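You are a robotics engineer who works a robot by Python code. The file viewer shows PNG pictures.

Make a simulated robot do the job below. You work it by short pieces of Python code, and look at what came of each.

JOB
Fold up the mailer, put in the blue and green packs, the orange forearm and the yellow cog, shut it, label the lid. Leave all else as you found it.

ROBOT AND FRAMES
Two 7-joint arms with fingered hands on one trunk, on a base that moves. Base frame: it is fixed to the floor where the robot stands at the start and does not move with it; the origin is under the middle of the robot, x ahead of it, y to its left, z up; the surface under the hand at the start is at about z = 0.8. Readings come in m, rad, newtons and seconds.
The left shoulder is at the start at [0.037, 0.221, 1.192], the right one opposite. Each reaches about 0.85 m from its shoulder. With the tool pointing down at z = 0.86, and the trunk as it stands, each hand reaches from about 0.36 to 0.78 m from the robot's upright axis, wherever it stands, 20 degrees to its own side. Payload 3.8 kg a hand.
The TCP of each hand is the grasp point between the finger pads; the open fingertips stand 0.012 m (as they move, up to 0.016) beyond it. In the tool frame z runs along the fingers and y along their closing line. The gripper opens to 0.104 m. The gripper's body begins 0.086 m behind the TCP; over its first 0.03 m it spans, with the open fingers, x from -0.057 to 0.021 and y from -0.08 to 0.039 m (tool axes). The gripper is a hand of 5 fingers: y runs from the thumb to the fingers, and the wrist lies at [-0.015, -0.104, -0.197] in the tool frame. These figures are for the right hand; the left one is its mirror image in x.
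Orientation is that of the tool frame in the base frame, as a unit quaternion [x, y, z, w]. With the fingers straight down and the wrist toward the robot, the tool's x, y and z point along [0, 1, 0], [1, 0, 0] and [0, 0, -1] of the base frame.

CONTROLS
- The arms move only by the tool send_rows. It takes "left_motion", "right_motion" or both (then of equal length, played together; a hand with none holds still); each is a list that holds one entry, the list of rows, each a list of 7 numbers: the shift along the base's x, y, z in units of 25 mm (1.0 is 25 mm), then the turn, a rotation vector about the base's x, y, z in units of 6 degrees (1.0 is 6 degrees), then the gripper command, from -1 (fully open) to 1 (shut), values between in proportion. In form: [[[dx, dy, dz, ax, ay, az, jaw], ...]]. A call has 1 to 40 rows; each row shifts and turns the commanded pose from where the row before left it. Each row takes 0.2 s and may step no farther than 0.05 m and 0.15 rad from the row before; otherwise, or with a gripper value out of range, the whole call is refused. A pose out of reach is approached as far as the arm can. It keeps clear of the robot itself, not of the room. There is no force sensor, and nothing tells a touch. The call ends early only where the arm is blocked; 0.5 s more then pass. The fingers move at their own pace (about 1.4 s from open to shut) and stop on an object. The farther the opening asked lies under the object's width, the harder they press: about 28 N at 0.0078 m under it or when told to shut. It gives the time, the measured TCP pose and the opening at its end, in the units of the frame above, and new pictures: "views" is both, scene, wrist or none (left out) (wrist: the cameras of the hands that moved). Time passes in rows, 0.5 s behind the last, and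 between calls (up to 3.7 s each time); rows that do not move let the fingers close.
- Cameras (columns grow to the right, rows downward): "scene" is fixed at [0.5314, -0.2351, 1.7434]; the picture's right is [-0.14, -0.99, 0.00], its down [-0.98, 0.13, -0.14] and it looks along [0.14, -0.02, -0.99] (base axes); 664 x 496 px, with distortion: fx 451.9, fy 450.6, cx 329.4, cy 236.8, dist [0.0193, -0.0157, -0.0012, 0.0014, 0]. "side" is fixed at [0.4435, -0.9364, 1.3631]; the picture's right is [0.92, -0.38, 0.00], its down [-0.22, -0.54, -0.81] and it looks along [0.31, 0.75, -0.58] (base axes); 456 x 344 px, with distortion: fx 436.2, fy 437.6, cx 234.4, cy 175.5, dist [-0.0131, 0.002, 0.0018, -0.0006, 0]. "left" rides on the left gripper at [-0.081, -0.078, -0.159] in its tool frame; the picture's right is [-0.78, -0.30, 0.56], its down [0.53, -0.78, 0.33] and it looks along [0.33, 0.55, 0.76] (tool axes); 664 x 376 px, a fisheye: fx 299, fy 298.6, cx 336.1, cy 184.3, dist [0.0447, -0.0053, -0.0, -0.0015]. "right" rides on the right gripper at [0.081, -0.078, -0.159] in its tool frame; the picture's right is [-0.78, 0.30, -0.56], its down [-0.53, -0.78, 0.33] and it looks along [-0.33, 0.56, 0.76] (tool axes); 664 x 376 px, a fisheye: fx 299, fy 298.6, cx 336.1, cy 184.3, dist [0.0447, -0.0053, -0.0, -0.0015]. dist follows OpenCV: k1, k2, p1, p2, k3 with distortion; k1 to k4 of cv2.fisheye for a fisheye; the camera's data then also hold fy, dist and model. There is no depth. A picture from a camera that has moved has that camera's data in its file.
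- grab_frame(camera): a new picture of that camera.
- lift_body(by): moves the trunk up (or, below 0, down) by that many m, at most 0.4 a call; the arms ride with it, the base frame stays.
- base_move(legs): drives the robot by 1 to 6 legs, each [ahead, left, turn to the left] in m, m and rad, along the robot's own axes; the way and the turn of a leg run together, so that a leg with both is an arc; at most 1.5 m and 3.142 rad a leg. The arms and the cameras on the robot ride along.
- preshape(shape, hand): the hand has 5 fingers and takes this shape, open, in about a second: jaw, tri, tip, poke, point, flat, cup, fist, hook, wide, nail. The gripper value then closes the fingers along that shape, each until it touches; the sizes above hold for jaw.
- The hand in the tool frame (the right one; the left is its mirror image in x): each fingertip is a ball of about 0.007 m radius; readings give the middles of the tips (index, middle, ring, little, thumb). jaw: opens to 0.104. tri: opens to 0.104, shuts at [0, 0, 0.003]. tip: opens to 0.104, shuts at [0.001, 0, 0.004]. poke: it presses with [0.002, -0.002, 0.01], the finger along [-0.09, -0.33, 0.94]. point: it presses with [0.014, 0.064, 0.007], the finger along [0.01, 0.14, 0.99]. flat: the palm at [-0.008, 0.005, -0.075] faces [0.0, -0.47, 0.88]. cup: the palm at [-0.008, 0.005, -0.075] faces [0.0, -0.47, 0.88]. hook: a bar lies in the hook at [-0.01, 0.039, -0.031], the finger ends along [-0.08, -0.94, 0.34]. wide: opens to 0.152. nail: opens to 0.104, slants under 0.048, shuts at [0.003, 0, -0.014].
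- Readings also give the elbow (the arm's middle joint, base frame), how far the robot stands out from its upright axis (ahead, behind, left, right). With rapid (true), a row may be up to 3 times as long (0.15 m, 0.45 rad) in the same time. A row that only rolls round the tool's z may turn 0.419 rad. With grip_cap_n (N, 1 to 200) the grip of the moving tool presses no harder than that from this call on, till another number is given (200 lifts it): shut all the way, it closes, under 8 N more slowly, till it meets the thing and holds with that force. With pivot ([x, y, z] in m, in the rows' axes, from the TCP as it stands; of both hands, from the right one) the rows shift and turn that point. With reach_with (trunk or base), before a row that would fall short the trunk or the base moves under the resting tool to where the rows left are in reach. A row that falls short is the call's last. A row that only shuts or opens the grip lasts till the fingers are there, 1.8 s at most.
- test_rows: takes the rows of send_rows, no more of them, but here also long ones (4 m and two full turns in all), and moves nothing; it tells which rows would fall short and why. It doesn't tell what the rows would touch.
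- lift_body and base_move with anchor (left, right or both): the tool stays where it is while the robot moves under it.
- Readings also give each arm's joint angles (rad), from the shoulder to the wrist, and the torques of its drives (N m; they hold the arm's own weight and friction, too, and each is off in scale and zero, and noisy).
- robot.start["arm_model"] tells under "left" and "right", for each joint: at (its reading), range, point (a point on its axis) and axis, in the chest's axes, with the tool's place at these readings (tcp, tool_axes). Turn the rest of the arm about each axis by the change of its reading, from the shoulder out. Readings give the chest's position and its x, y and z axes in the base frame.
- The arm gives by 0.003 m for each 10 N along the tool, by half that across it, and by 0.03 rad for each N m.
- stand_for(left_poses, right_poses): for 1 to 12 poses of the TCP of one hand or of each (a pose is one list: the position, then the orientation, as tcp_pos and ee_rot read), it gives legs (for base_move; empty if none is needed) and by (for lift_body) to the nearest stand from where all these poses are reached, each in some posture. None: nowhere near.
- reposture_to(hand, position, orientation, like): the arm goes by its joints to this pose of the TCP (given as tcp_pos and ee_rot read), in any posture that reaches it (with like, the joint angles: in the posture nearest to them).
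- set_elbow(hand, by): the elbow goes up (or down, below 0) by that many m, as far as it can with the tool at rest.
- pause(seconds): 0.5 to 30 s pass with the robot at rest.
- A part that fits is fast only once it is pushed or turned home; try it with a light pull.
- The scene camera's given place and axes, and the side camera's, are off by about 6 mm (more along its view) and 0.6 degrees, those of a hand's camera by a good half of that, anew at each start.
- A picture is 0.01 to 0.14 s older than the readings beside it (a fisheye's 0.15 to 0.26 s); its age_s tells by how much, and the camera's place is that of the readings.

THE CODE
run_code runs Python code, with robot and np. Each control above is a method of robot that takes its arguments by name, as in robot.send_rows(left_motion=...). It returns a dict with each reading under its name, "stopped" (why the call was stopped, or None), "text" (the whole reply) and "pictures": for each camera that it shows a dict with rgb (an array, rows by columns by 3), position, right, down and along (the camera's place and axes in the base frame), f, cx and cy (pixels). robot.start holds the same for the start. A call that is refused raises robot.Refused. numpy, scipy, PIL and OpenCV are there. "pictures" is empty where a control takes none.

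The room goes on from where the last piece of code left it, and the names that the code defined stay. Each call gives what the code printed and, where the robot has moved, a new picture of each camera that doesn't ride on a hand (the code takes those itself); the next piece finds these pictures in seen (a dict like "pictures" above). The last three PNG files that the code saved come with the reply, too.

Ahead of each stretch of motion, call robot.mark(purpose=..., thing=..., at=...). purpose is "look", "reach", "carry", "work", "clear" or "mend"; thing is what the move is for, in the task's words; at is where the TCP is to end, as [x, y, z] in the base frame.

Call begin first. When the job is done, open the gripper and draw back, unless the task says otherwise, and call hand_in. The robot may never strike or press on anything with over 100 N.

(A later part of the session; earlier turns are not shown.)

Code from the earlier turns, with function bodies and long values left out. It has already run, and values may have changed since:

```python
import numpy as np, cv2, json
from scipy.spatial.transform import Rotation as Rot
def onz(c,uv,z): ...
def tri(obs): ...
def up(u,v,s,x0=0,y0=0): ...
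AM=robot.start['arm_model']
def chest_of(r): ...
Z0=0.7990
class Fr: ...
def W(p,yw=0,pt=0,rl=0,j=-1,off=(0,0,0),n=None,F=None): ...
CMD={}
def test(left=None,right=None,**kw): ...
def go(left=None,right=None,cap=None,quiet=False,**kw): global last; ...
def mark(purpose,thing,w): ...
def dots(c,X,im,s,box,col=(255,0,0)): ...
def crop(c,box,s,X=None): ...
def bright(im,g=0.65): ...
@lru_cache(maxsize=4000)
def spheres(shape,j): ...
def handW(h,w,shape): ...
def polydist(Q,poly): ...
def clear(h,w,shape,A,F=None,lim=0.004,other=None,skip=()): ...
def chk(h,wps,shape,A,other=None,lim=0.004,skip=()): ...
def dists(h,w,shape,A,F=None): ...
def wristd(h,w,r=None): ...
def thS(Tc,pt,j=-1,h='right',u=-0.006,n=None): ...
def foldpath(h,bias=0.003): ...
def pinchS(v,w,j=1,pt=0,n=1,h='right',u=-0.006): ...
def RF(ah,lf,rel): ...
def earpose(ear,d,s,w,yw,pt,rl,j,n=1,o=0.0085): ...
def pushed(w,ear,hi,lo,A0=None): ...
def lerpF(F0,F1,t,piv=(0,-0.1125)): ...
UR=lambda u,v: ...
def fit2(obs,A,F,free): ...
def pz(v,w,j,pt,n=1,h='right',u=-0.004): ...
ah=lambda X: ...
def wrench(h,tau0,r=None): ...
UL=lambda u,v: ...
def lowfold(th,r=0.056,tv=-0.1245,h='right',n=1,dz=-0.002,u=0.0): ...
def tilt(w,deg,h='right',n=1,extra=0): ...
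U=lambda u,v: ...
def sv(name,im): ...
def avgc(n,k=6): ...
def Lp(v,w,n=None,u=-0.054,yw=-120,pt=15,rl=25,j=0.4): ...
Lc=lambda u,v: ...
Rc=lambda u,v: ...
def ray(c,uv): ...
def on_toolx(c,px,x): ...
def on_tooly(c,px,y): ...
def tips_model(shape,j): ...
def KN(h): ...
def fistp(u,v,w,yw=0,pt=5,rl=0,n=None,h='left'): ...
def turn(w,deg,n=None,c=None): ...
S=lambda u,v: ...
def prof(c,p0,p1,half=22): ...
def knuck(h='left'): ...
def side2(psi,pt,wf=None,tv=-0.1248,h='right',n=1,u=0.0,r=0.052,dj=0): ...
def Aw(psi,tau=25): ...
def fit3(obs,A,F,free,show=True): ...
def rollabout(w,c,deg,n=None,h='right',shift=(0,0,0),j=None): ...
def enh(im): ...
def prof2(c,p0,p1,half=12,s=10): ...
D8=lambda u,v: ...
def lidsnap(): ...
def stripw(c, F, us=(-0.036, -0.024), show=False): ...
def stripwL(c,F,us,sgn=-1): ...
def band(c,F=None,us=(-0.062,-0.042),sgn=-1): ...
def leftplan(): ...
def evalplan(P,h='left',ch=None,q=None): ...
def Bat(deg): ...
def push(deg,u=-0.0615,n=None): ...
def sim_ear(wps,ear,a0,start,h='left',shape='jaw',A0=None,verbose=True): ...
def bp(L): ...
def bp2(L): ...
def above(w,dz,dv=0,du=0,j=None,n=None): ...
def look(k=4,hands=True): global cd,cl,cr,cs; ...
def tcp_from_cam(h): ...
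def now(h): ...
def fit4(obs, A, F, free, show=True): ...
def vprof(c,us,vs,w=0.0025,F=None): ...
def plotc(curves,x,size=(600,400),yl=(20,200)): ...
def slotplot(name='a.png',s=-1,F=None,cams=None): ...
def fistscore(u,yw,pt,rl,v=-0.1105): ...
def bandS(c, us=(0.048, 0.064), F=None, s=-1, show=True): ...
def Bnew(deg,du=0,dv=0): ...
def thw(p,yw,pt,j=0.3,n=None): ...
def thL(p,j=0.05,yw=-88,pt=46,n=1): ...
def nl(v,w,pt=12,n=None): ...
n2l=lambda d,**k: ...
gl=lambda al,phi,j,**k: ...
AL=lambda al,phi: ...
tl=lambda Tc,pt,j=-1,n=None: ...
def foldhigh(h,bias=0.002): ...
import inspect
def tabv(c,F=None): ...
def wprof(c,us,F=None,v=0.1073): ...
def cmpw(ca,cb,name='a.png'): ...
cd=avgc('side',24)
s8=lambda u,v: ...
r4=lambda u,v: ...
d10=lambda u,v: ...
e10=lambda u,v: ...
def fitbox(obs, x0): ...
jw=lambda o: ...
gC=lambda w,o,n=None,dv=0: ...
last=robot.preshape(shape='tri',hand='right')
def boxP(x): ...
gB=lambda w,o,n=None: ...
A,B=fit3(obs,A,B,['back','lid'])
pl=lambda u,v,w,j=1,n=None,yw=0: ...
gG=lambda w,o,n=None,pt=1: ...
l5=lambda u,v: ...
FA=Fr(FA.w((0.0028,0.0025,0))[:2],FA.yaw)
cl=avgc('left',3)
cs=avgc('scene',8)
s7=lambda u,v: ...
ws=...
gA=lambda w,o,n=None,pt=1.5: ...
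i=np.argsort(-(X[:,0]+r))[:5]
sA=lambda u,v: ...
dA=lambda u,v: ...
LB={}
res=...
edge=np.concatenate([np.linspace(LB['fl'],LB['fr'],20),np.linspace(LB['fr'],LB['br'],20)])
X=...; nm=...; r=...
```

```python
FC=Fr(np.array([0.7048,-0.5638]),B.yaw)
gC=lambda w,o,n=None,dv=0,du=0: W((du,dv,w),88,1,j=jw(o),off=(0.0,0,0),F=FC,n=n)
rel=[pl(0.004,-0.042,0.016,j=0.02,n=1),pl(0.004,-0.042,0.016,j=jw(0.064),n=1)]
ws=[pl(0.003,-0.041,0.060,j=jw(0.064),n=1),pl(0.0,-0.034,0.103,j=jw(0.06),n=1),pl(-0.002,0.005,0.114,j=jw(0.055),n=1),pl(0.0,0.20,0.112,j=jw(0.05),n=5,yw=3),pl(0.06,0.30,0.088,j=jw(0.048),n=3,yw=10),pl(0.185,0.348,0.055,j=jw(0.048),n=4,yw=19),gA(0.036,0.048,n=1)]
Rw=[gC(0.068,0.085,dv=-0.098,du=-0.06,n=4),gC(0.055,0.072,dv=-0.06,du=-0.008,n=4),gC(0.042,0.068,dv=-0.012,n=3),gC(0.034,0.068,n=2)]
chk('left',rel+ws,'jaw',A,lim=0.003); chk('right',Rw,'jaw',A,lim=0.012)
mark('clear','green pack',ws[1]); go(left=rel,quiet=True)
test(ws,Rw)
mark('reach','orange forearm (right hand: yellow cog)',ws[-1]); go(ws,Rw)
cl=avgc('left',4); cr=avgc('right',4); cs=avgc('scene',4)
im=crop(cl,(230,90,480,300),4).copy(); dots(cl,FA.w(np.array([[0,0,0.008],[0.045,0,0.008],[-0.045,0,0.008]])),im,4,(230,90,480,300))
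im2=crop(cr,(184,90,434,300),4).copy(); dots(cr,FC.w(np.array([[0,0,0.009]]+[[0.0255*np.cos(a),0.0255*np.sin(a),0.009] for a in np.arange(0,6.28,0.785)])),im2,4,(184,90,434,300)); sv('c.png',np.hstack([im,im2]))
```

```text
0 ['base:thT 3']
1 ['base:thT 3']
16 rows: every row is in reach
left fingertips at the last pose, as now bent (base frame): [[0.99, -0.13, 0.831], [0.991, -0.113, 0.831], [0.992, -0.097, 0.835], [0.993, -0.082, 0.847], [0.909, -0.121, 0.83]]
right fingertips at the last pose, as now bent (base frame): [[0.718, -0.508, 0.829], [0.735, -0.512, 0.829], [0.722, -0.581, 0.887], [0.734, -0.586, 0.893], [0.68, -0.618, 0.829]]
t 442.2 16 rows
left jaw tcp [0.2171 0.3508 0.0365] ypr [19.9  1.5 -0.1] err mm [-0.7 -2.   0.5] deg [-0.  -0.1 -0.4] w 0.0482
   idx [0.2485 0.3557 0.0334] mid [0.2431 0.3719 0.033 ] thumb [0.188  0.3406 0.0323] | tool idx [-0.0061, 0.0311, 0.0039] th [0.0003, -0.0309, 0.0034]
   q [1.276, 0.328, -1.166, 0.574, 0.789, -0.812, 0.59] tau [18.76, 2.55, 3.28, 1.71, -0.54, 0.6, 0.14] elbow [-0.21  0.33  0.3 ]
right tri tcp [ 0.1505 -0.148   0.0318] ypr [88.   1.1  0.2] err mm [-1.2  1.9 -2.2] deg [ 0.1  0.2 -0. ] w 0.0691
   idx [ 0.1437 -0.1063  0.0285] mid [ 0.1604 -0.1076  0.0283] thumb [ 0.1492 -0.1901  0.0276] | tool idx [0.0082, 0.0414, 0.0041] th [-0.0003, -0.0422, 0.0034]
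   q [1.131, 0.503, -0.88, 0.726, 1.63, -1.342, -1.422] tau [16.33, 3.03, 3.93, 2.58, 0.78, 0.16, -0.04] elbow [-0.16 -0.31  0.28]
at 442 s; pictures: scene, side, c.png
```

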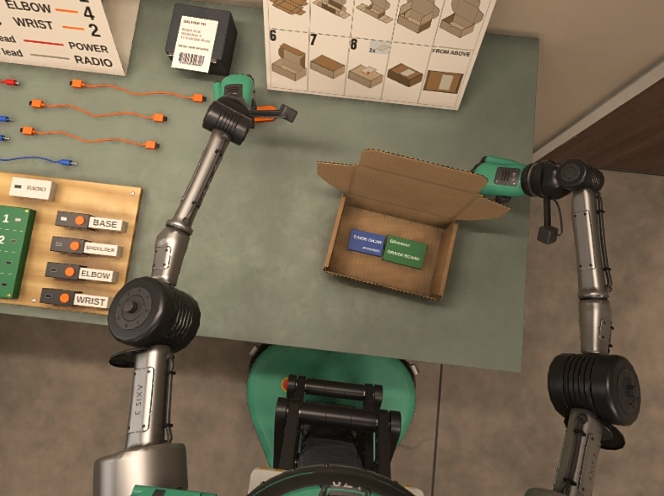

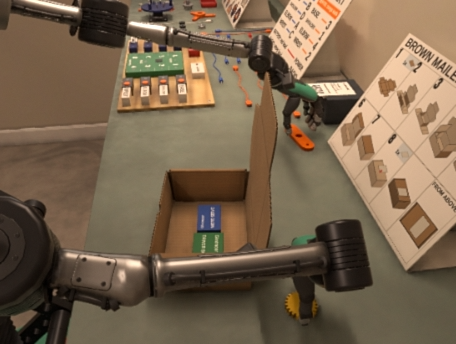

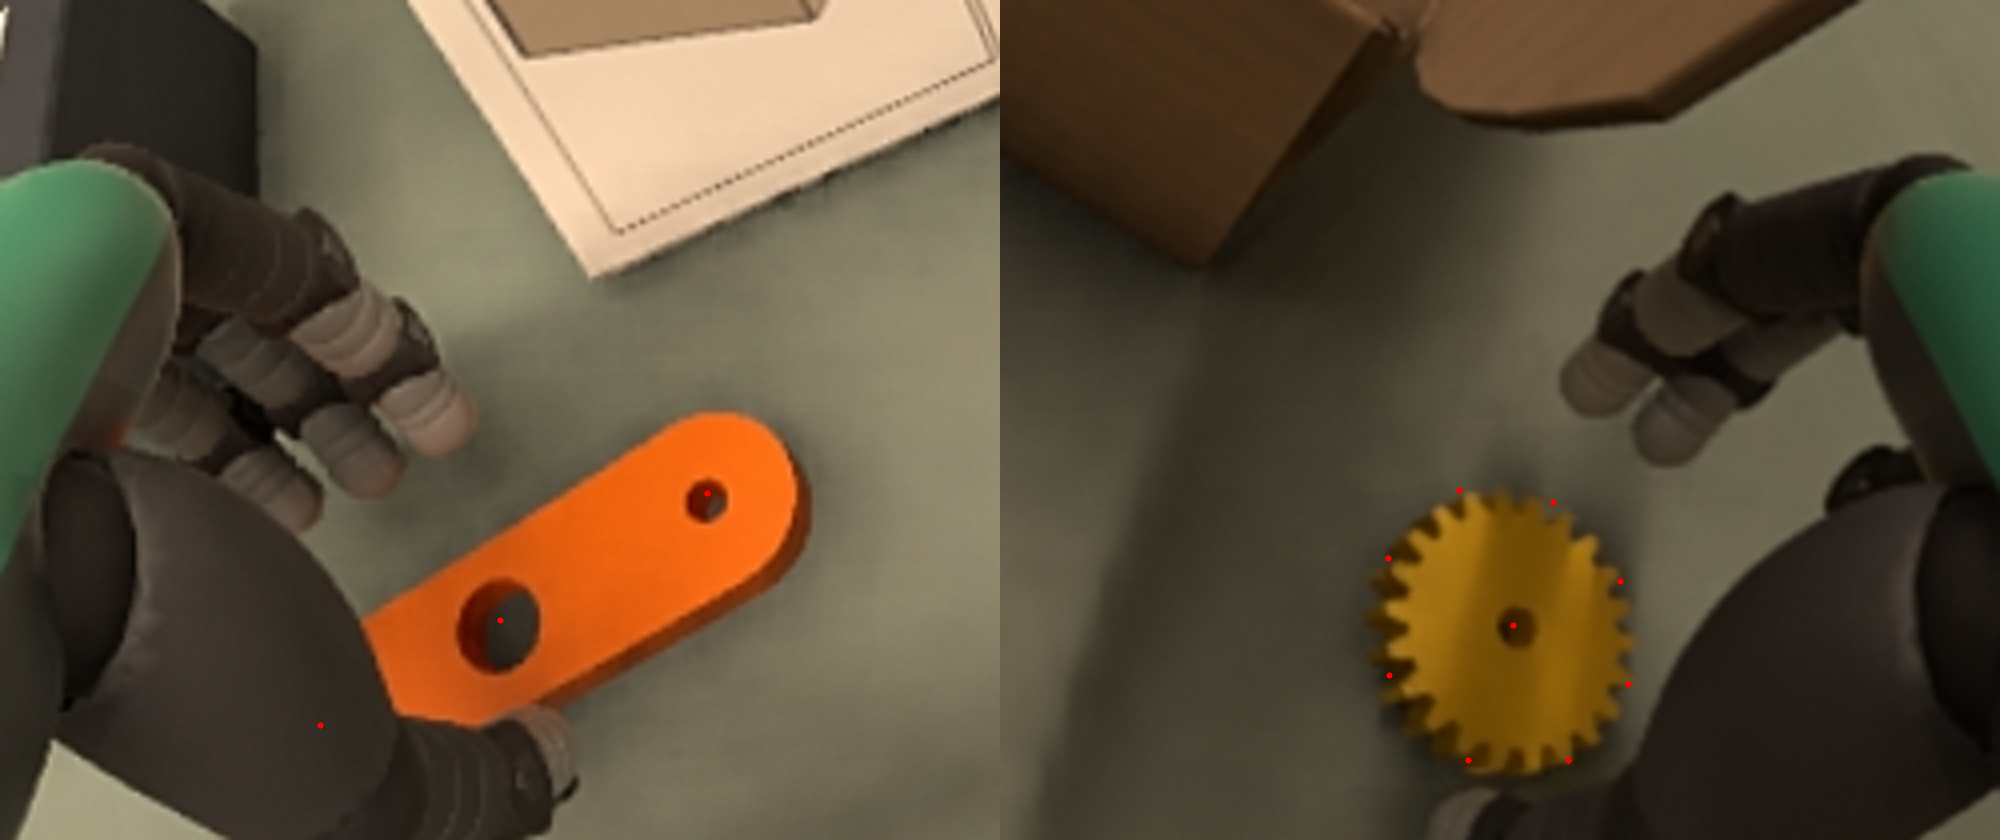

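```python
FC=Fr(FC.w((0.0015,-0.002,0))[:2],FC.yaw)
Lw=[gA(0.022,0.047,n=1),gA(0.0135,0.045,n=1),gA(0.013,0.036,n=1),gA(0.013,0.0,n=1)]
Rw=[gC(0.024,0.066,n=1),gC(0.016,0.063,n=1),gC(0.0155,0.054,n=1),gC(0.0155,0.0,n=1)]
mark('reach','orange forearm (right hand: yellow cog)',Lw[-1]); go(Lw,Rw,cap=10)
cl=avgc('left',4); cr=avgc('right',4)
sv('c.png',np.hstack([crop(cl,(230,90,480,300),4),bright(crop(cr,(184,90,434,300),4),0.7)]))
cs=avgc('scene',8); sv('a.png',bright(crop(cs,(310,180,470,310),7),0.8))
```

```text
t 445.2 4 rows
left jaw tcp [0.2172 0.3516 0.0128] ypr [19.9  1.5 -0.1] err mm [-0.6 -1.2 -0.2] deg [-0.  -0.1 -0.4] w 0.0311
   idx [0.2414 0.3539 0.0094] mid [0.2357 0.3701 0.0088] thumb [0.1986 0.3441 0.0104] | tool idx [-0.0061, 0.0234, 0.004] th [-0.0007, -0.0201, 0.0019]
   q [1.258, 0.274, -1.157, 0.464, 0.792, -0.744, 0.553] tau [17.1, 2.04, 2.64, 1.02, -0.31, 0.21, 0.1] elbow [-0.21  0.31  0.29]
right tri tcp [ 0.1526 -0.1521  0.0144] ypr [88.   1.1  0.3] err mm [-0.5 -0.2 -1.1] deg [ 0.1  0.3 -0. ] w 0.042
   idx [ 0.1444 -0.1233  0.0113] mid [ 0.163  -0.1232  0.0116] thumb [ 0.1508 -0.1804  0.0107] | tool idx [0.0092, 0.0284, 0.0037] th [0.0008, -0.0284, 0.0032]
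   q [1.126, 0.473, -0.876, 0.653, 1.625, -1.328, -1.478] tau [16.29, 2.78, 3.75, 2.52, 0.79, 0.11, -0.07] elbow [-0.16 -0.3   0.27]
at 445 s; pictures: scene, side, c.png, a.png
```

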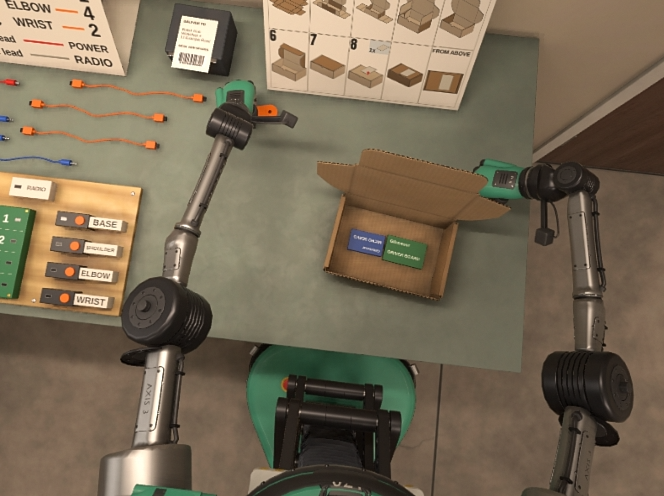

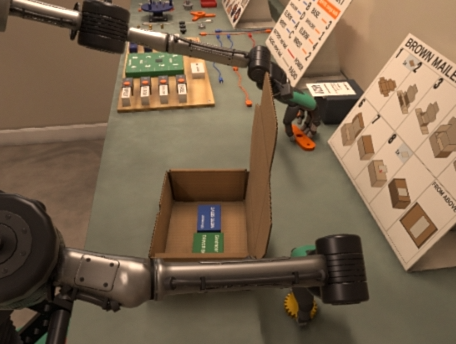

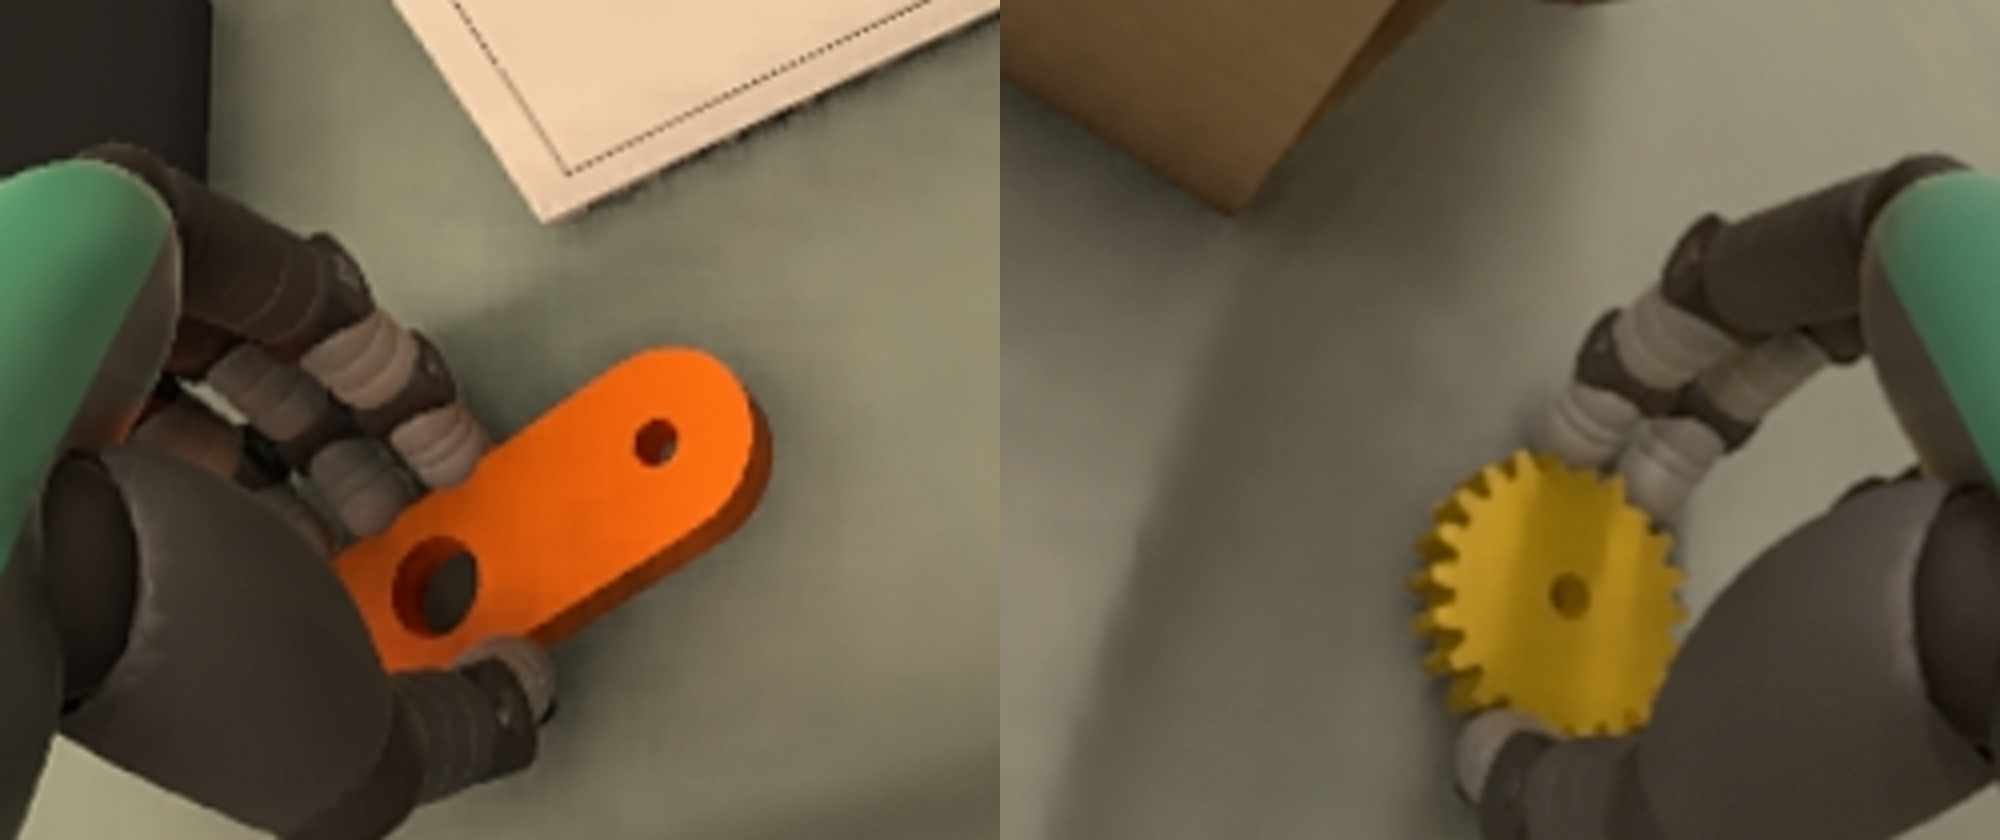

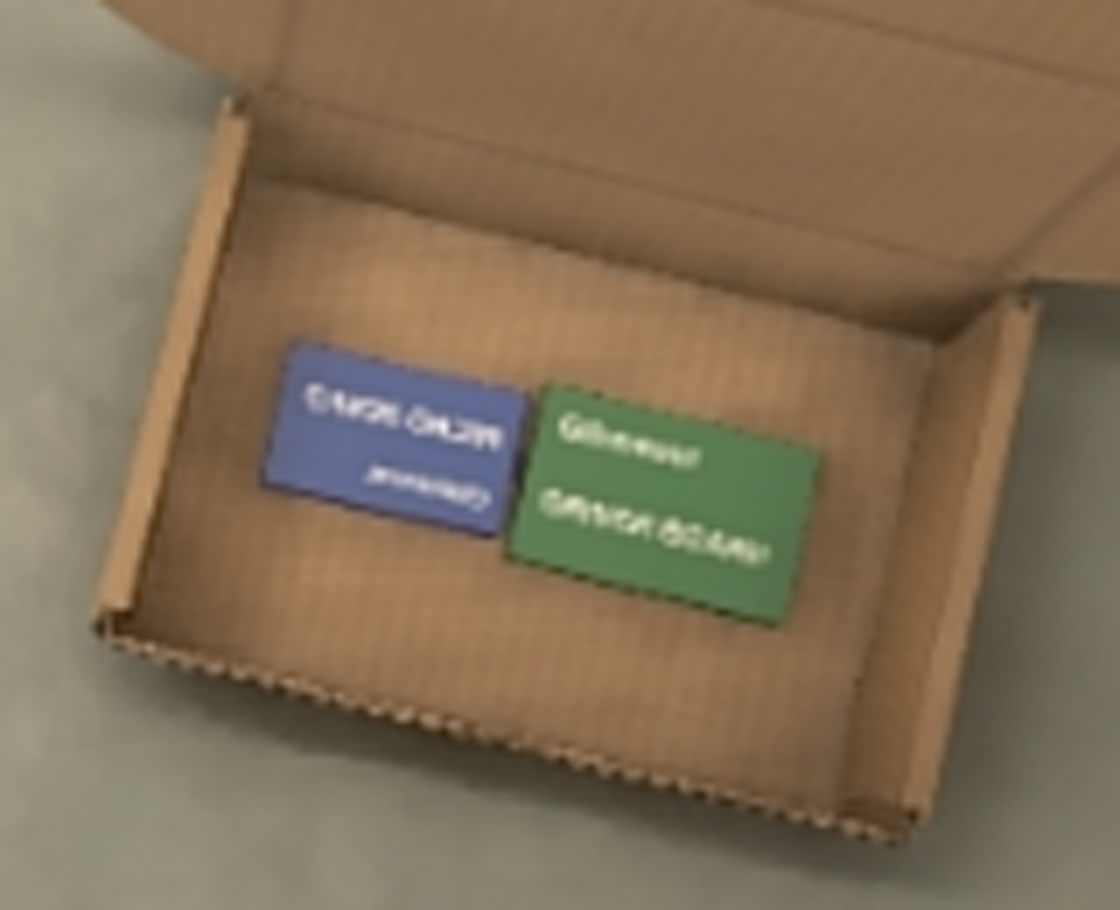

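```python
Lw=[gA(0.021,0,n=1),pl(0.205,0.352,0.042,n=2,yw=20)]
Rw=[gC(0.024,0,n=1),gC(0.040,0,dv=-0.02,n=2)]
mark('carry','orange forearm (right hand: yellow cog)',pl(0.005,-0.024,0.027)); go(Lw,Rw,cap=10)
cl=avgc('left',4); cr=avgc('right',4)
sv('c.png',np.hstack([crop(cl,(230,90,480,300),4),bright(crop(cr,(184,90,434,300),4),0.7)]))
for p in ((545,381),(824,451),(781,626),(505,556)): print(B.b(onz(cs,s7(*p),Z0+0.0145)[0]))
```

```text
t 446.3 3 rows
left jaw tcp [0.2041 0.3466 0.0414] ypr [19.9  1.  -0.3] err mm [-2.3 -1.7 -0.6] deg [-0.3 -0.1 -0.1] w 0.0307
   idx [0.226  0.3486 0.0374] mid [0.2226 0.3651 0.0371] thumb [0.1855 0.3391 0.0392] | tool idx [-0.0055, 0.0212, 0.0044] th [-0.0007, -0.0201, 0.0019]
   q [1.257, 0.429, -1.206, 0.766, 0.78, -0.873, 0.686] tau [19.39, 2.29, 4.94, 1.24, -0.45, 0.4, 0.05] elbow [-0.23  0.35  0.29]
right tri tcp [ 0.1524 -0.1711  0.0399] ypr [88.   1.2  0.3] err mm [-0.8  0.8 -0.1] deg [ 0.2  0.3 -0. ] w 0.042
   idx [ 0.1442 -0.1423  0.0369] mid [ 0.1627 -0.1422  0.0372] thumb [ 0.1505 -0.1994  0.0361] | tool idx [0.0092, 0.0284, 0.0037] th [0.0008, -0.0284, 0.0032]
   q [1.136, 0.531, -0.855, 0.714, 1.63, -1.377, -1.454] tau [16.11, 3.6, 3.9, 2.71, 0.75, 0.06, -0.07] elbow [-0.16 -0.31  0.28]
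[0.0296 0.006  0.0145]
[ 0.0293 -0.0789  0.0145]
[-0.0246 -0.0779  0.0145]
[-0.0244  0.0056  0.0145]
at 446 s; pictures: scene, side, c.png
```

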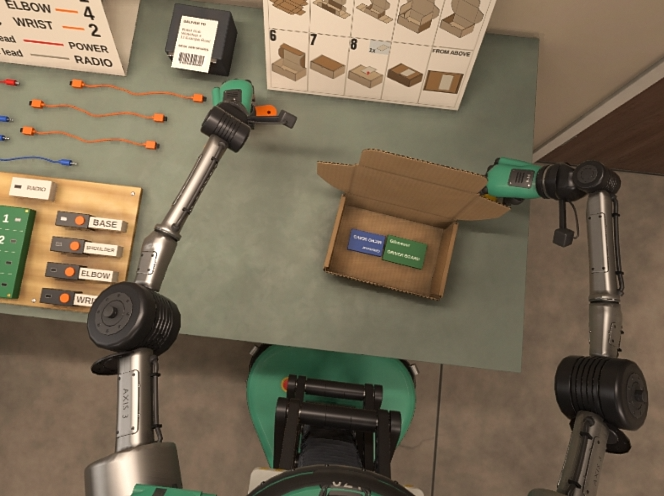

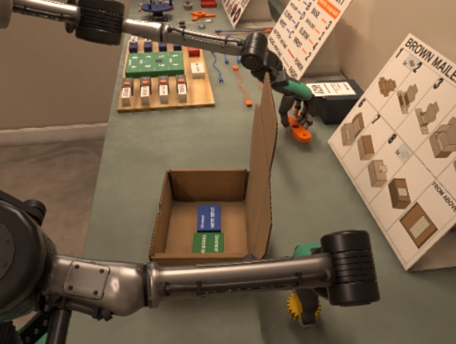

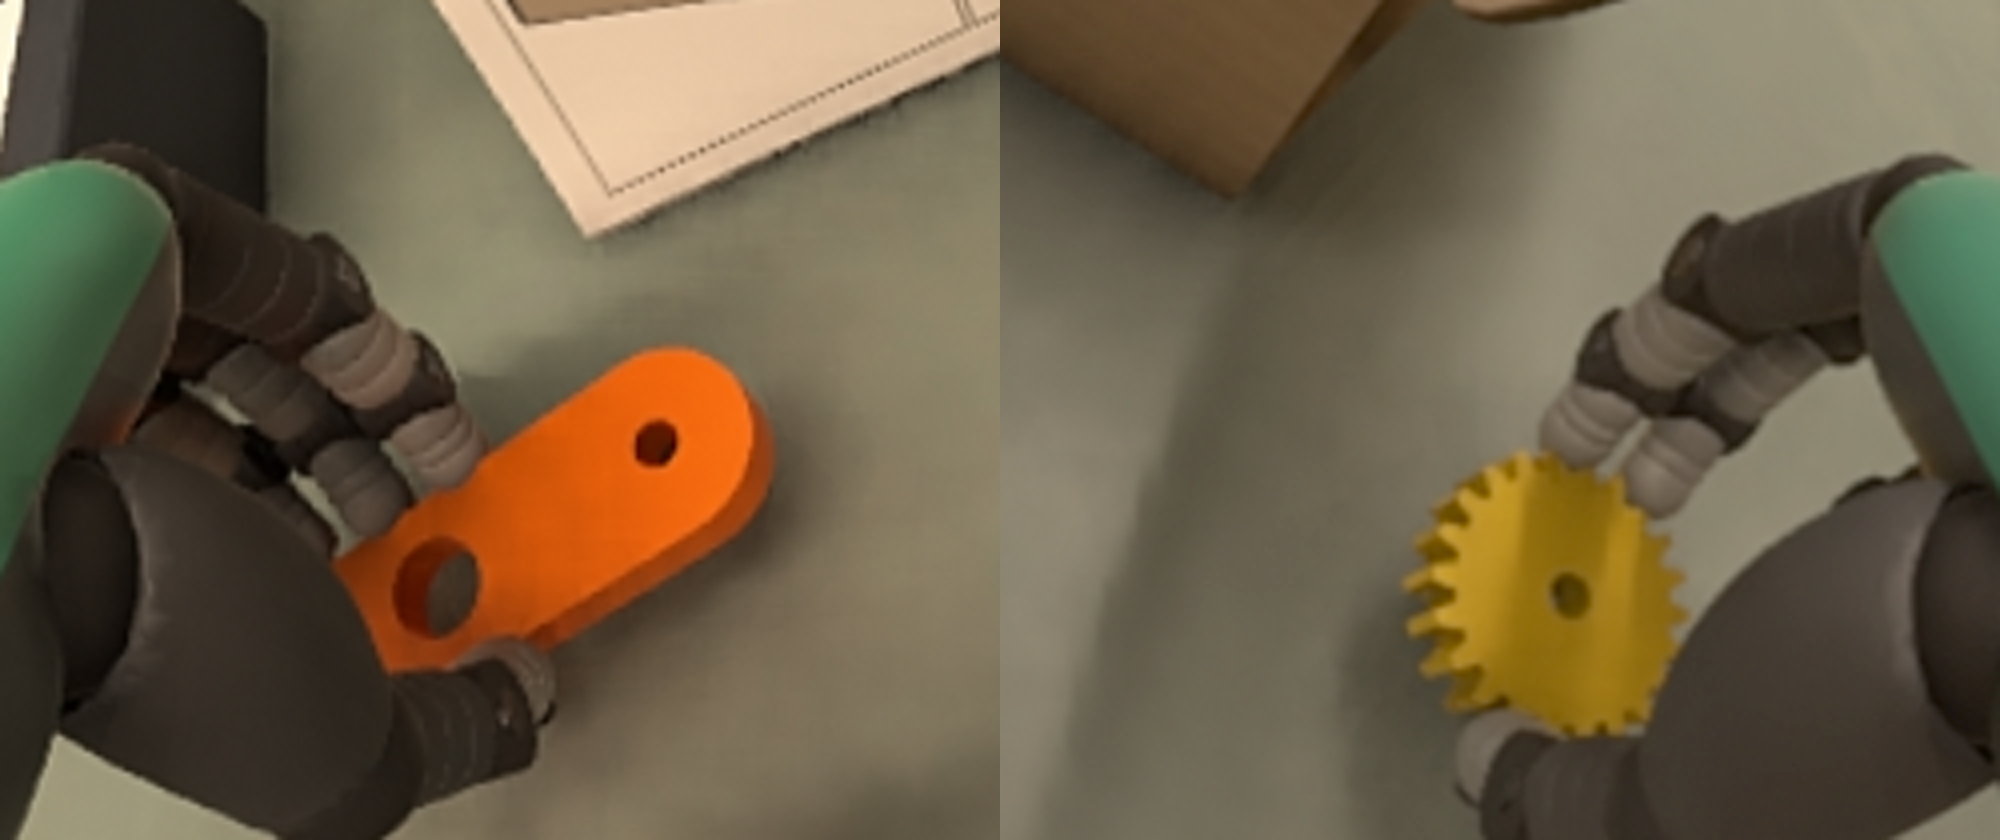

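```python
Lw=[pl(0.15,0.335,0.072,n=2,yw=16),pl(0.05,0.29,0.10,n=4,yw=8),pl(0.0,0.20,0.114,n=3,yw=2),pl(0.004,0.015,0.112,n=5),pl(0.007,-0.018,0.098,n=1),pl(0.007,-0.026,0.072,n=1),pl(0.007,-0.026,0.036,n=2),pl(0.007,-0.026,0.0252,n=2)]
Rw=[gC(0.05,0,dv=-0.065,du=-0.008,n=3),W((0.10,-0.248,0.068),84,1,j=1,n=4),W((0.02,-0.245,0.095),72,1,j=1,n=6)]
chk('left',[dict(w,j=0.4) for w in Lw],'jaw',A,lim=0.006,other=(dict(Rw[-1],j=0.2),'jaw')); chk('right',[dict(w,j=0.2) for w in Rw],'jaw',A,lim=0.012)
mark('carry','orange forearm',Lw[-1]); go(Lw,Rw,cap=10)
look(3)
```

```text
t 450.5 20 rows
left jaw tcp [ 0.0054 -0.0325  0.0282] ypr [-0.4  1.5 -0.3] err mm [-1.6 -2.5  3. ] deg [-0.3 -0.5 -0.4] w 0.0307
   idx [ 0.0277 -0.0366  0.0248] mid [ 0.0271 -0.0217  0.0256] thumb [-0.0146 -0.0331  0.0258] | tool idx [-0.0039, 0.0222, 0.004] th [-0.0007, -0.0201, 0.0019]
   q [1.082, 0.213, -1.461, 1.621, 0.363, -1.367, 1.309] tau [11.05, -0.24, 4.31, 0.84, -0.39, -0.17, 0.05] elbow [-0.23  0.29  0.24]
right tri tcp [ 0.0177 -0.2452  0.0944] ypr [72.1  1.1  0.4] err mm [-2.3 -0.2 -0.6] deg [0.2 0.3 0.1] w 0.042
   idx [ 0.0177 -0.2153  0.0913] mid [ 0.0355 -0.2202  0.0916] thumb [ 0.0082 -0.2719  0.0907] | tool idx [0.0092, 0.0284, 0.0037] th [0.0008, -0.0284, 0.0032]
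   q [0.684, 1.278, -0.733, 1.73, 1.841, -1.052, -0.939] tau [9.58, 10.97, 7.15, 1.17, 0.54, 0.46, -0.05] elbow [-0.3  -0.48  0.33]
at 451 s; pictures: scene, side, a.png, b.png, c.png
```

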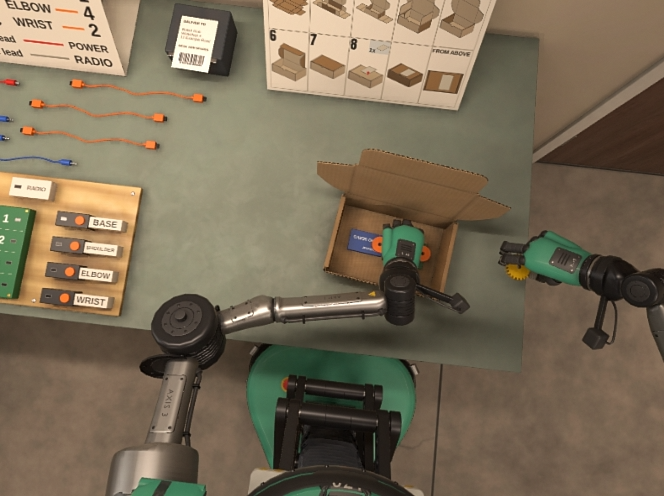

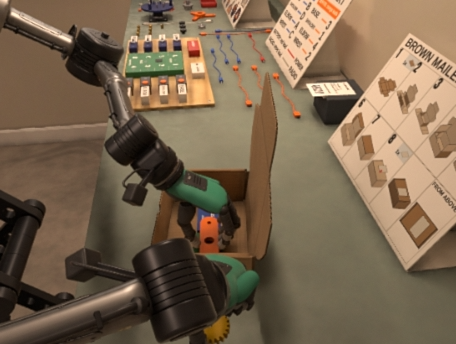

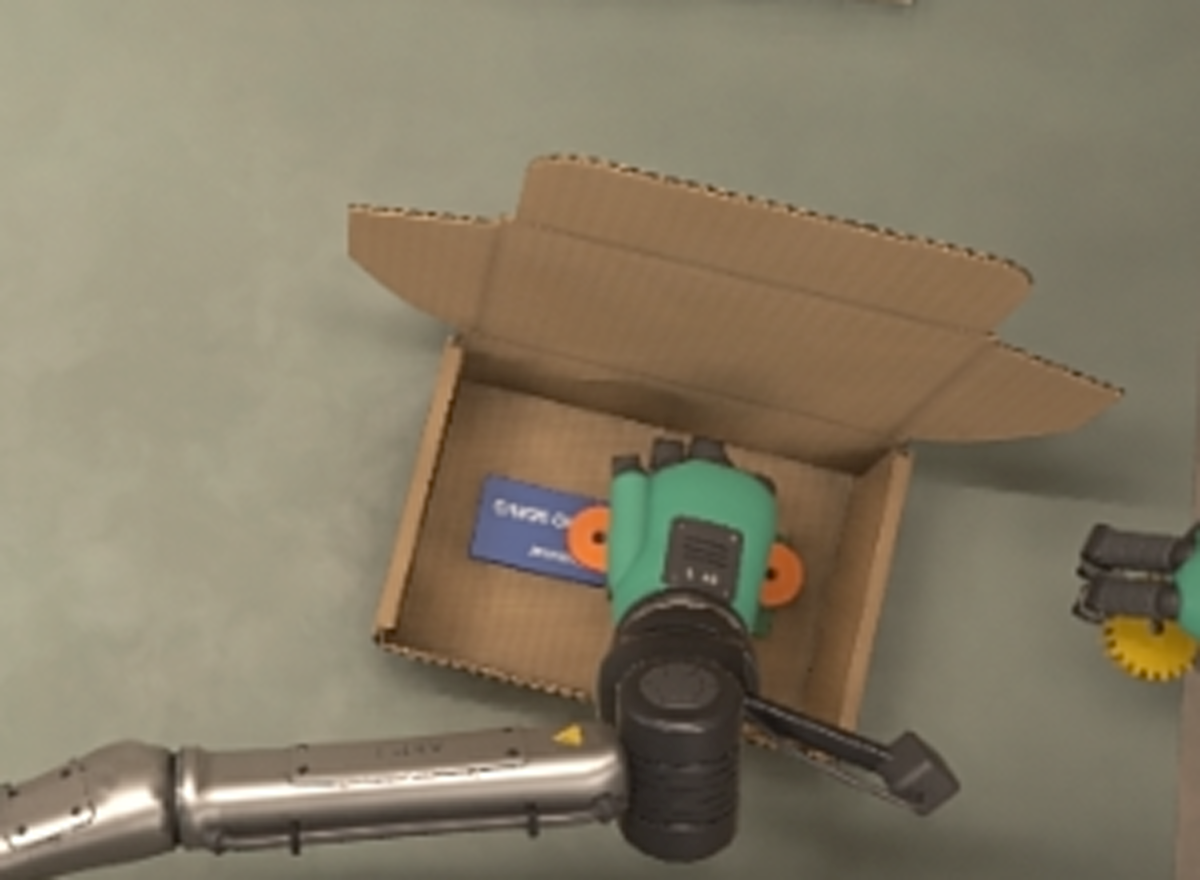

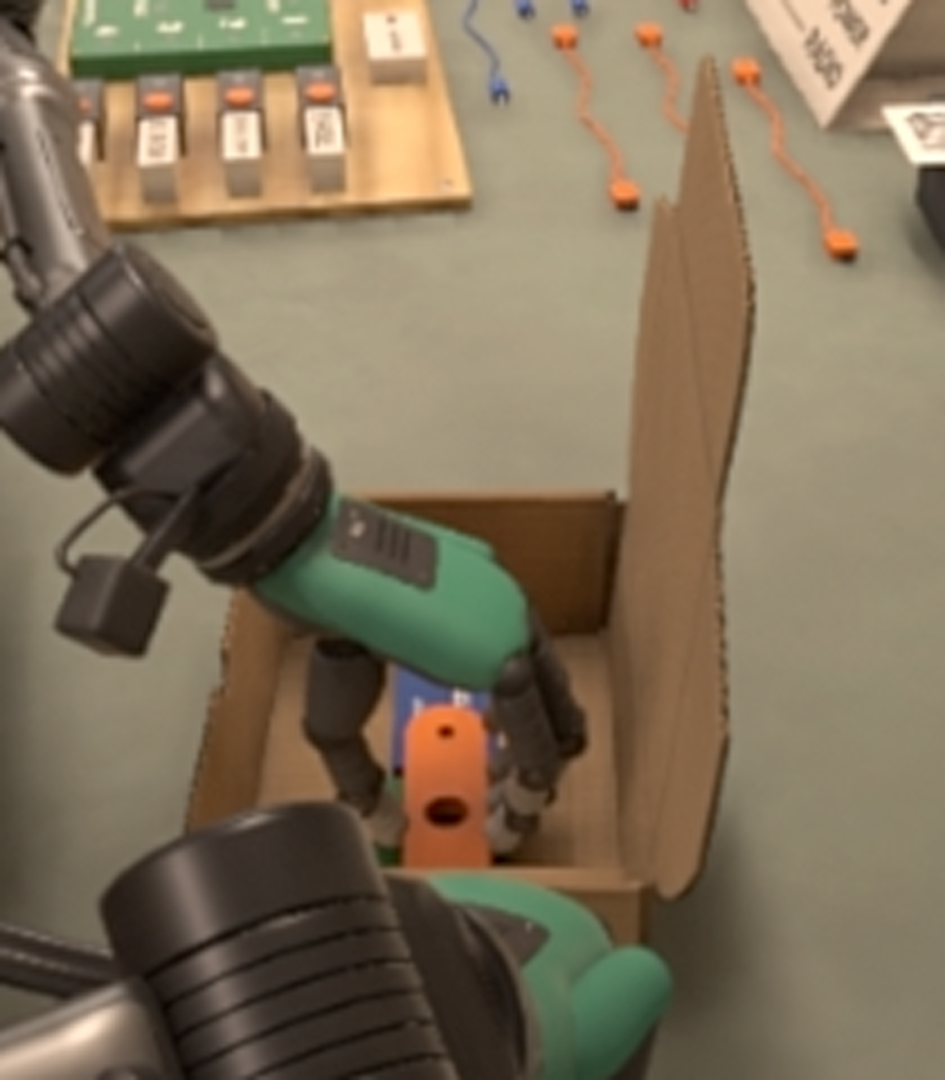

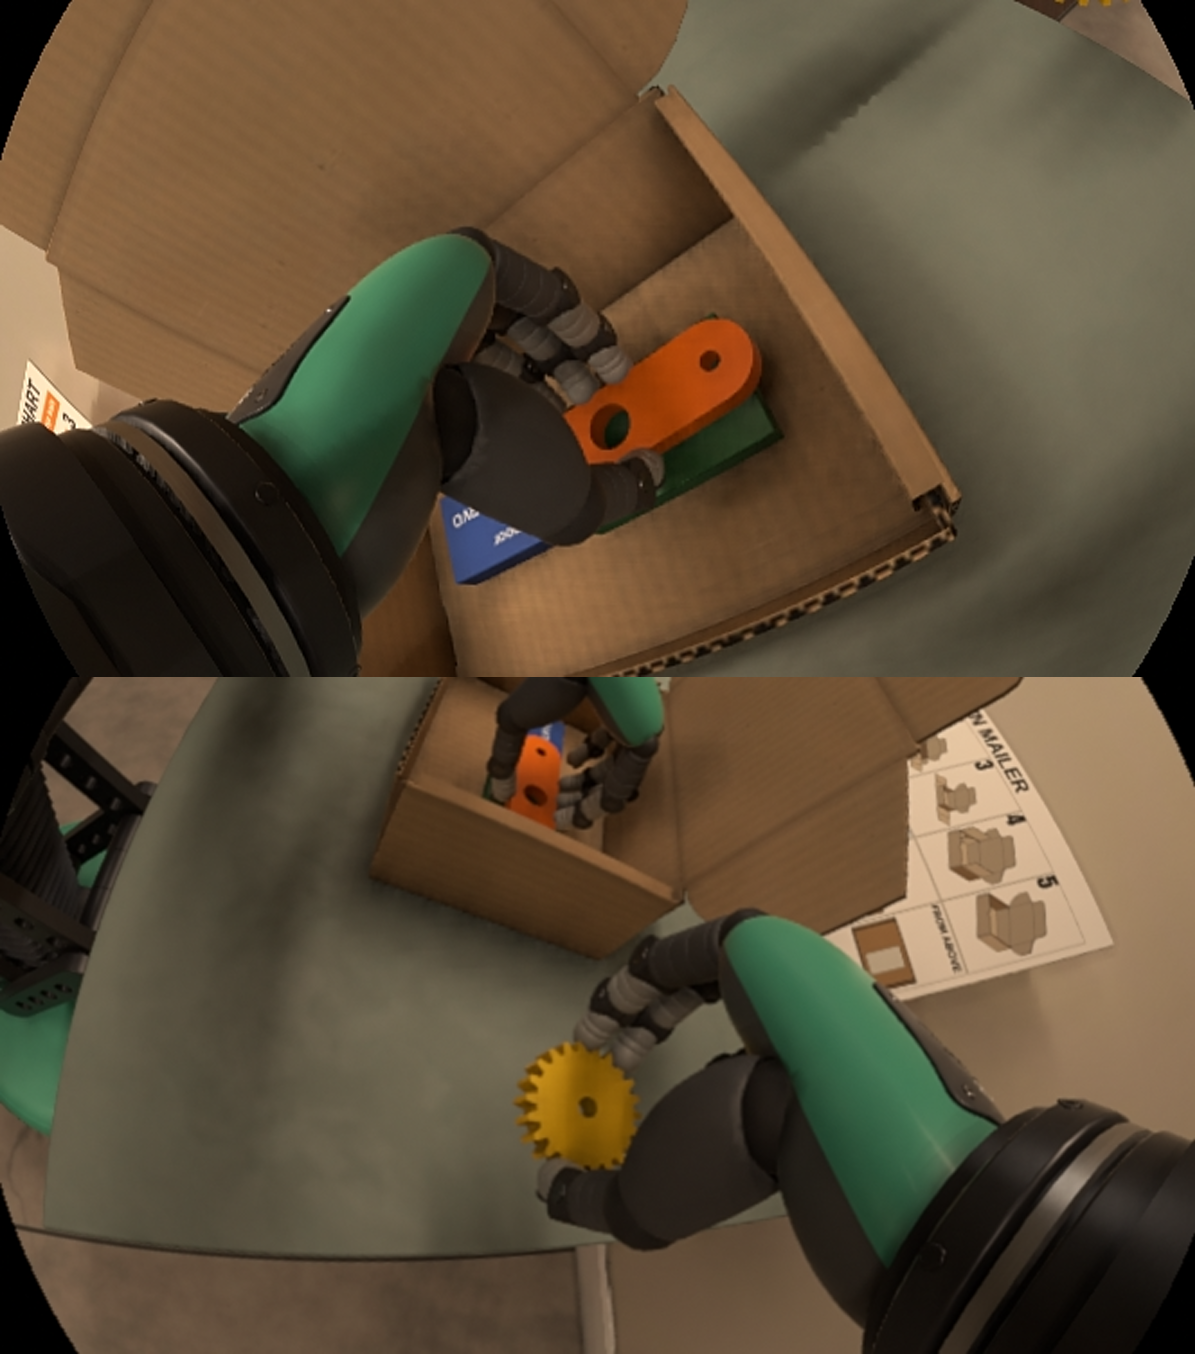

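```python
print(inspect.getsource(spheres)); 
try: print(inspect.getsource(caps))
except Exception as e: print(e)
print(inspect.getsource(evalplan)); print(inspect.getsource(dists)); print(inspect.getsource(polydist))
for h in ('left','right'):
    cp,cR=chest_of(last); print(h,B.b(cp+cR@np.array(AM[h]['point'][1])),AM[h]['range'])
```

```text
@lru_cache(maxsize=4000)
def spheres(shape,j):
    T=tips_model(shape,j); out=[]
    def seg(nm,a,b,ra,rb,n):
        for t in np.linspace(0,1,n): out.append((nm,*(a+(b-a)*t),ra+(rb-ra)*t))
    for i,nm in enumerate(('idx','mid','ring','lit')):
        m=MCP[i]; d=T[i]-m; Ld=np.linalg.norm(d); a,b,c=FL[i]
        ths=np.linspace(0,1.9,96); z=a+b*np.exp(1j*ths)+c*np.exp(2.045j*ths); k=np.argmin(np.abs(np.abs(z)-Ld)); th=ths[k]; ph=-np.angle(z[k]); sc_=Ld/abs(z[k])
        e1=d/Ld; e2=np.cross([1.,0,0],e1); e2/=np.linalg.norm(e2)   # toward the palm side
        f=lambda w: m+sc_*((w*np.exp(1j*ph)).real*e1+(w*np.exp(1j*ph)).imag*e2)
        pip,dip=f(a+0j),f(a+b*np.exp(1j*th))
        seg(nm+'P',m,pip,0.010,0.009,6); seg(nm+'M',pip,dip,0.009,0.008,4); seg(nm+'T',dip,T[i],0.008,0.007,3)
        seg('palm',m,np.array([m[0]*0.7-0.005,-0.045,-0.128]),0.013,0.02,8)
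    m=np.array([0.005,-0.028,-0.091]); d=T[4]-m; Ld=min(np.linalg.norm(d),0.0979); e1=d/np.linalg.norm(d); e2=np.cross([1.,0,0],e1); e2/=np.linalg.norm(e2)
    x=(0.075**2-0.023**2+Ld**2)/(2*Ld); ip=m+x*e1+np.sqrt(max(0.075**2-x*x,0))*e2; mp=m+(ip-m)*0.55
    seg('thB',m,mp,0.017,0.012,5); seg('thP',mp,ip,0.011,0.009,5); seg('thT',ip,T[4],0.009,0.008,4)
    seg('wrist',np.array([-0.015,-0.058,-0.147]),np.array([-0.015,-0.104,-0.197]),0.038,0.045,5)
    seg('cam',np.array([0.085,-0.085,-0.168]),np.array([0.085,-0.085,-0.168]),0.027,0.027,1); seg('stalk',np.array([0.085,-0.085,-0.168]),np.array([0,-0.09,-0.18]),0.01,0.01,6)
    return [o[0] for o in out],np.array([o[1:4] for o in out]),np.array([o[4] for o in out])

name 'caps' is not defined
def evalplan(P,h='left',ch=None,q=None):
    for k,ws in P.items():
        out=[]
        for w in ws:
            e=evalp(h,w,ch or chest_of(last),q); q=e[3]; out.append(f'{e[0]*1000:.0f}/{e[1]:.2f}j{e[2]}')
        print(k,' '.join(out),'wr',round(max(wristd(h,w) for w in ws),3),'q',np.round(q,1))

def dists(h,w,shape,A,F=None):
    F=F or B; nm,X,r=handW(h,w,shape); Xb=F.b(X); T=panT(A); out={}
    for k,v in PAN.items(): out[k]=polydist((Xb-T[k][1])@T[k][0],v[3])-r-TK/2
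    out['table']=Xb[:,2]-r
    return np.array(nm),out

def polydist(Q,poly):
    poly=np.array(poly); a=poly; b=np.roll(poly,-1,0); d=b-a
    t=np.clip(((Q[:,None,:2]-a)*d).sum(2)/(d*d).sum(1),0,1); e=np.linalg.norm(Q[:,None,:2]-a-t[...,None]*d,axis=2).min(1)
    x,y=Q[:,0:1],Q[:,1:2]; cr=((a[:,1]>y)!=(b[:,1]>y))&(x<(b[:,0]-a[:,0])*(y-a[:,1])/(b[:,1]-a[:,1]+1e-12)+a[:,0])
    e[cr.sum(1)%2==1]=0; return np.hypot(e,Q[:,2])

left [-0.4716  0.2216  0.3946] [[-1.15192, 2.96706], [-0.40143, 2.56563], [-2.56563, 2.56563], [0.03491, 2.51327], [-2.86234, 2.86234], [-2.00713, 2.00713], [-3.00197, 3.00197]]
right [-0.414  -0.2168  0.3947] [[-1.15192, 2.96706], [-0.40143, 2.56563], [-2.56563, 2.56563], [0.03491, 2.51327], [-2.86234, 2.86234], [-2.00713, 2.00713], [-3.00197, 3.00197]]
at 451 s; pictures: none, as the robot has not moved
```

```python
def hinge(A): b=np.radians(A['back']); return np.array([0.0737+0.0743*np.cos(b),0.00125+0.0743*np.sin(b)])
HG=hinge(A); RT=0.00825
def ee(phi): p=np.radians(phi); return np.array([-np.cos(p),np.sin(p)]),np.array([-np.sin(p),-np.cos(p)])
def flapP(phi,al,s,d,gap=0,sg=1):
    e1,e2=ee(phi); a=np.radians(al); o=RT+gap
    n=d*np.sin(a)-o*np.cos(a); vv=d*np.cos(a)+o*np.sin(a); uw=HG+s*e1+n*e2
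    return np.array([uw[0],sg*(0.1045+vv),uw[1]])
def flapst(P,phi):
    e1,e2=ee(phi); q=P[[0,2]]-HG; s=q@e1; n=q@e2; vv=abs(P[1])-0.1045; r=np.hypot(n,vv)
    return np.degrees(np.arctan2(n,vv)+np.arcsin(RT/r)),s,np.sqrt(r*r-RT*RT)
def simflap(path,mu,g=9,kd=0.64):
    phi=96.5; al,s,d=flapst(path[0],phi); out=[]
    for P in path[1:]:
        best=None; N=kd*max(al,0.5)/2/d
        for ph in np.arange(max(30,phi-4),min(100,phi+4),0.05):
            a2,s2,d2=flapst(P,ph); b=96.5-ph
            E=0.25*b*b+2*0.25*kd*max(a2,0)**2+g*57.3*np.sin(np.radians(ph))+2*mu*N*57.3*np.hypot(s2-s,d2-d)
            if best is None or E<best[0]: best=(E,ph,a2,s2,d2)
        _,phi,al,s,d=best; out.append((al,phi,s,d))
    return np.array(out)
def mkpath(keys,m=12): 
    K=np.array(keys,float); t=np.linspace(0,len(K)-1,m*(len(K)-1)+1); Q=np.stack([np.interp(t,np.arange(len(K)),K[:,i]) for i in range(4)],1); return [flapP(*q) for q in Q]
for name,keys in {'A':[(96.5,0,.078,.056),(90,20,.078,.054),(82,45,.078,.051),(78,70,.078,.048),(76,95,.078,.046)],
                  'B':[(96.5,0,.076,.056),(93,20,.078,.052),(88,45,.080,.047),(85,70,.082,.044),(82,95,.084,.043)]}.items():
    for mu in (0.4,0.7,1.0):
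        o=simflap(mkpath(keys),mu); print(name,mu,' | '.join(f'a{a:.0f} p{p:.0f} s{s*1000:.0f} d{d*1000:.0f}' for a,p,s,d in o[5::6]))
```

```text
code292:10: RuntimeWarning: invalid value encountered in arcsin
  return np.degrees(np.arctan2(n,vv)+np.arcsin(RT/r)),s,np.sqrt(r*r-RT*RT)
code292:10: RuntimeWarning: invalid value encountered in sqrt
  return np.degrees(np.arctan2(n,vv)+np.arcsin(RT/r)),s,np.sqrt(r*r-RT*RT)
A 0.4 a4 p89 s78 d55 | a7 p81 s79 d53 | a9 p71 s81 d48 | a11 p60 s84 d41 | a9 p53 s86 d33 | a7 p46 s89 d23 | a4 p42 s90 d14 | a1 p40 s90 d4
A 0.7 a4 p89 s78 d55 | a7 p81 s79 d53 | a9 p70 s81 d48 | a11 p60 s84 d41 | a9 p52 s86 d33 | a7 p46 s89 d23 | a4 p42 s90 d14 | a1 p40 s90 d4
A 1.0 a4 p89 s78 d55 | a7 p81 s79 d53 | a9 p70 s81 d48 | a10 p60 s84 d41 | a9 p52 s86 d33 | a6 p46 s89 d23 | a3 p42 s90 d14 | a-0 p40 s90 d4
B 0.4 a3 p90 s77 d54 | a5 p83 s79 d51 | a7 p75 s81 d46 | a8 p67 s85 d38 | a7 p61 s88 d31 | a5 p56 s90 d22 | a3 p52 s93 d13 | a1 p50 s94 d4
B 0.7 a3 p90 s77 d54 | a5 p83 s79 d51 | a7 p75 s81 d46 | a8 p67 s85 d38 | a7 p61 s88 d31 | a5 p56 s90 d22 | a3 p52 s93 d13 | a0 p50 s94 d4
B 1.0 a3 p90 s77 d54 | a5 p83 s79 d51 | a7 p75 s81 d46 | a7 p67 s85 d38 | a6 p61 s88 d31 | a5 p56 s90 d22 | a2 p52 s93 d14 | a0 p50 s94 d4
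at 451 s; pictures: none, as the robot has not moved
```

```python
_tm=tips_model
def tips_model(shape,j,_tm=_tm):
    if shape!='tri': return _tm(shape,j)
    y=0.007+0.051*(1-j)/2
    return np.array([[0.0085,y,0.0055],[-0.0082,y,0.0055],[-0.0238,-0.0086,-0.0559],[-0.0368,-0.0091,-0.0622],[0.0,-0.008-0.0525*(1-j)/2,0.0035]])
def HS(h,p,psi,dl,j,off=(0,0,0.005),n=None,tw=0,F=None):
    F=F or B; s=1 if h=='right' else -1; ps,d=np.radians(psi),np.radians(dl)
    z=np.array([np.cos(ps)*np.cos(d),s*np.sin(ps)*np.cos(d),-np.sin(d)]); y=np.array([np.sin(ps),-s*np.cos(ps),0]); x=np.cross(y,z)
    Rm=F.R@np.stack([x,y,z],1)@Rot.from_euler('z',s*tw,degrees=True).as_matrix(); off=np.array(off,float)*[s,1,1]
    return dict(p=F.w(p)-Rm@off,R=Rm,j=j,n=n,off=off)
def fpt(h,phi,al,s,d,o=0.0):
    e1,e2=ee(phi); a=np.radians(al); n=d*np.sin(a)-o*np.cos(a); vv=d*np.cos(a)+o*np.sin(a); uw=HG+s*e1+n*e2
    return np.array([uw[0],(1 if h=='left' else -1)*(0.1045+vv),uw[1]])
AS=lambda phi,al=0,ga=0: dict(A,lid=180-phi-A['back'],dL=al,dR=al,tuck=ga)
SF,DF=0.103,0.047
KEY=[(96.5,0,80),(95,15,70),(92,35,57),(88,55,45),(84,75,37),(80,94,33),(66,94,33),(52,94,33),(40,94,33)]
for h in ('left','right'):
    for phi,al,psi in KEY:
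        w=HS(h,fpt(h,phi,al,SF,DF),psi,15,0.9); wo=HS('left' if h=='right' else 'right',fpt('left' if h=='right' else 'right',phi,al,SF,DF),psi,15,0.9)
        nm,D=dists(h,w,'tri',AS(phi,al)); k='dL' if h=='left' else 'dR'; m=~np.isin(nm,['idxT','midT','thT'])
        print(h,phi,al,psi,'flap:',nm[m][D[k][m].argmin()],round(D[k][m].min()*1000),clear(h,w,'tri',AS(phi,al),lim=0.01,skip=(k,),other=(wo,'tri')),round(wristd(h,w),3))
    evalplan({h:[HS(h,fpt(h,phi,al,SF,DF),psi,15,0.9) for phi,al,psi in KEY]},h)
```

```text
left 96.5 0 80 flap: idxM 0 [] 0.475
left 95 15 70 flap: idxM 1 [] 0.43
left 92 35 57 flap: idxM 3 [] 0.379
left 88 55 45 flap: idxM 5 [] 0.347
left 84 75 37 flap: thP 5 [] 0.337
left 80 94 33 flap: thP 1 [] 0.339
left 66 94 33 flap: thP -1 [] 0.335
left 52 94 33 flap: thP 1 [] 0.338
left 40 94 33 flap: thP 3 ['oL:litM 10'] 0.348
left 0/0.91j3 0/0.70j3 0/0.48j3 0/0.36j3 0/0.32j3 0/0.33j3 0/0.31j3 0/0.32j3 0/0.36j3 wr 0.475 q [-0.2  0.3 -0.6  2.2 -0.9 -0.7  2.5]
right 96.5 0 80 flap: idxM 0 [] 0.425
right 95 15 70 flap: idxM 1 [] 0.38
right 92 35 57 flap: idxM 3 [] 0.33
right 88 55 45 flap: idxM 5 [] 0.299
right 84 75 37 flap: thP 5 [] 0.291
right 80 94 33 flap: thP 1 [] 0.295
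right 66 94 33 flap: thP -1 [] 0.294
right 52 94 33 flap: thP 1 [] 0.301
right 40 94 33 flap: thP 3 ['oR:litM 10'] 0.314
right 0/0.68j3 0/0.49j3 0/0.28j4 0/0.17j3 0/0.15j3 0/0.16j3 0/0.16j3 0/0.18j3 0/0.23j3 wr 0.425 q [-0.2  0.7 -0.7  2.3  2.2  1.2 -0.3]
at 451 s; pictures: none, as the robot has not moved
```

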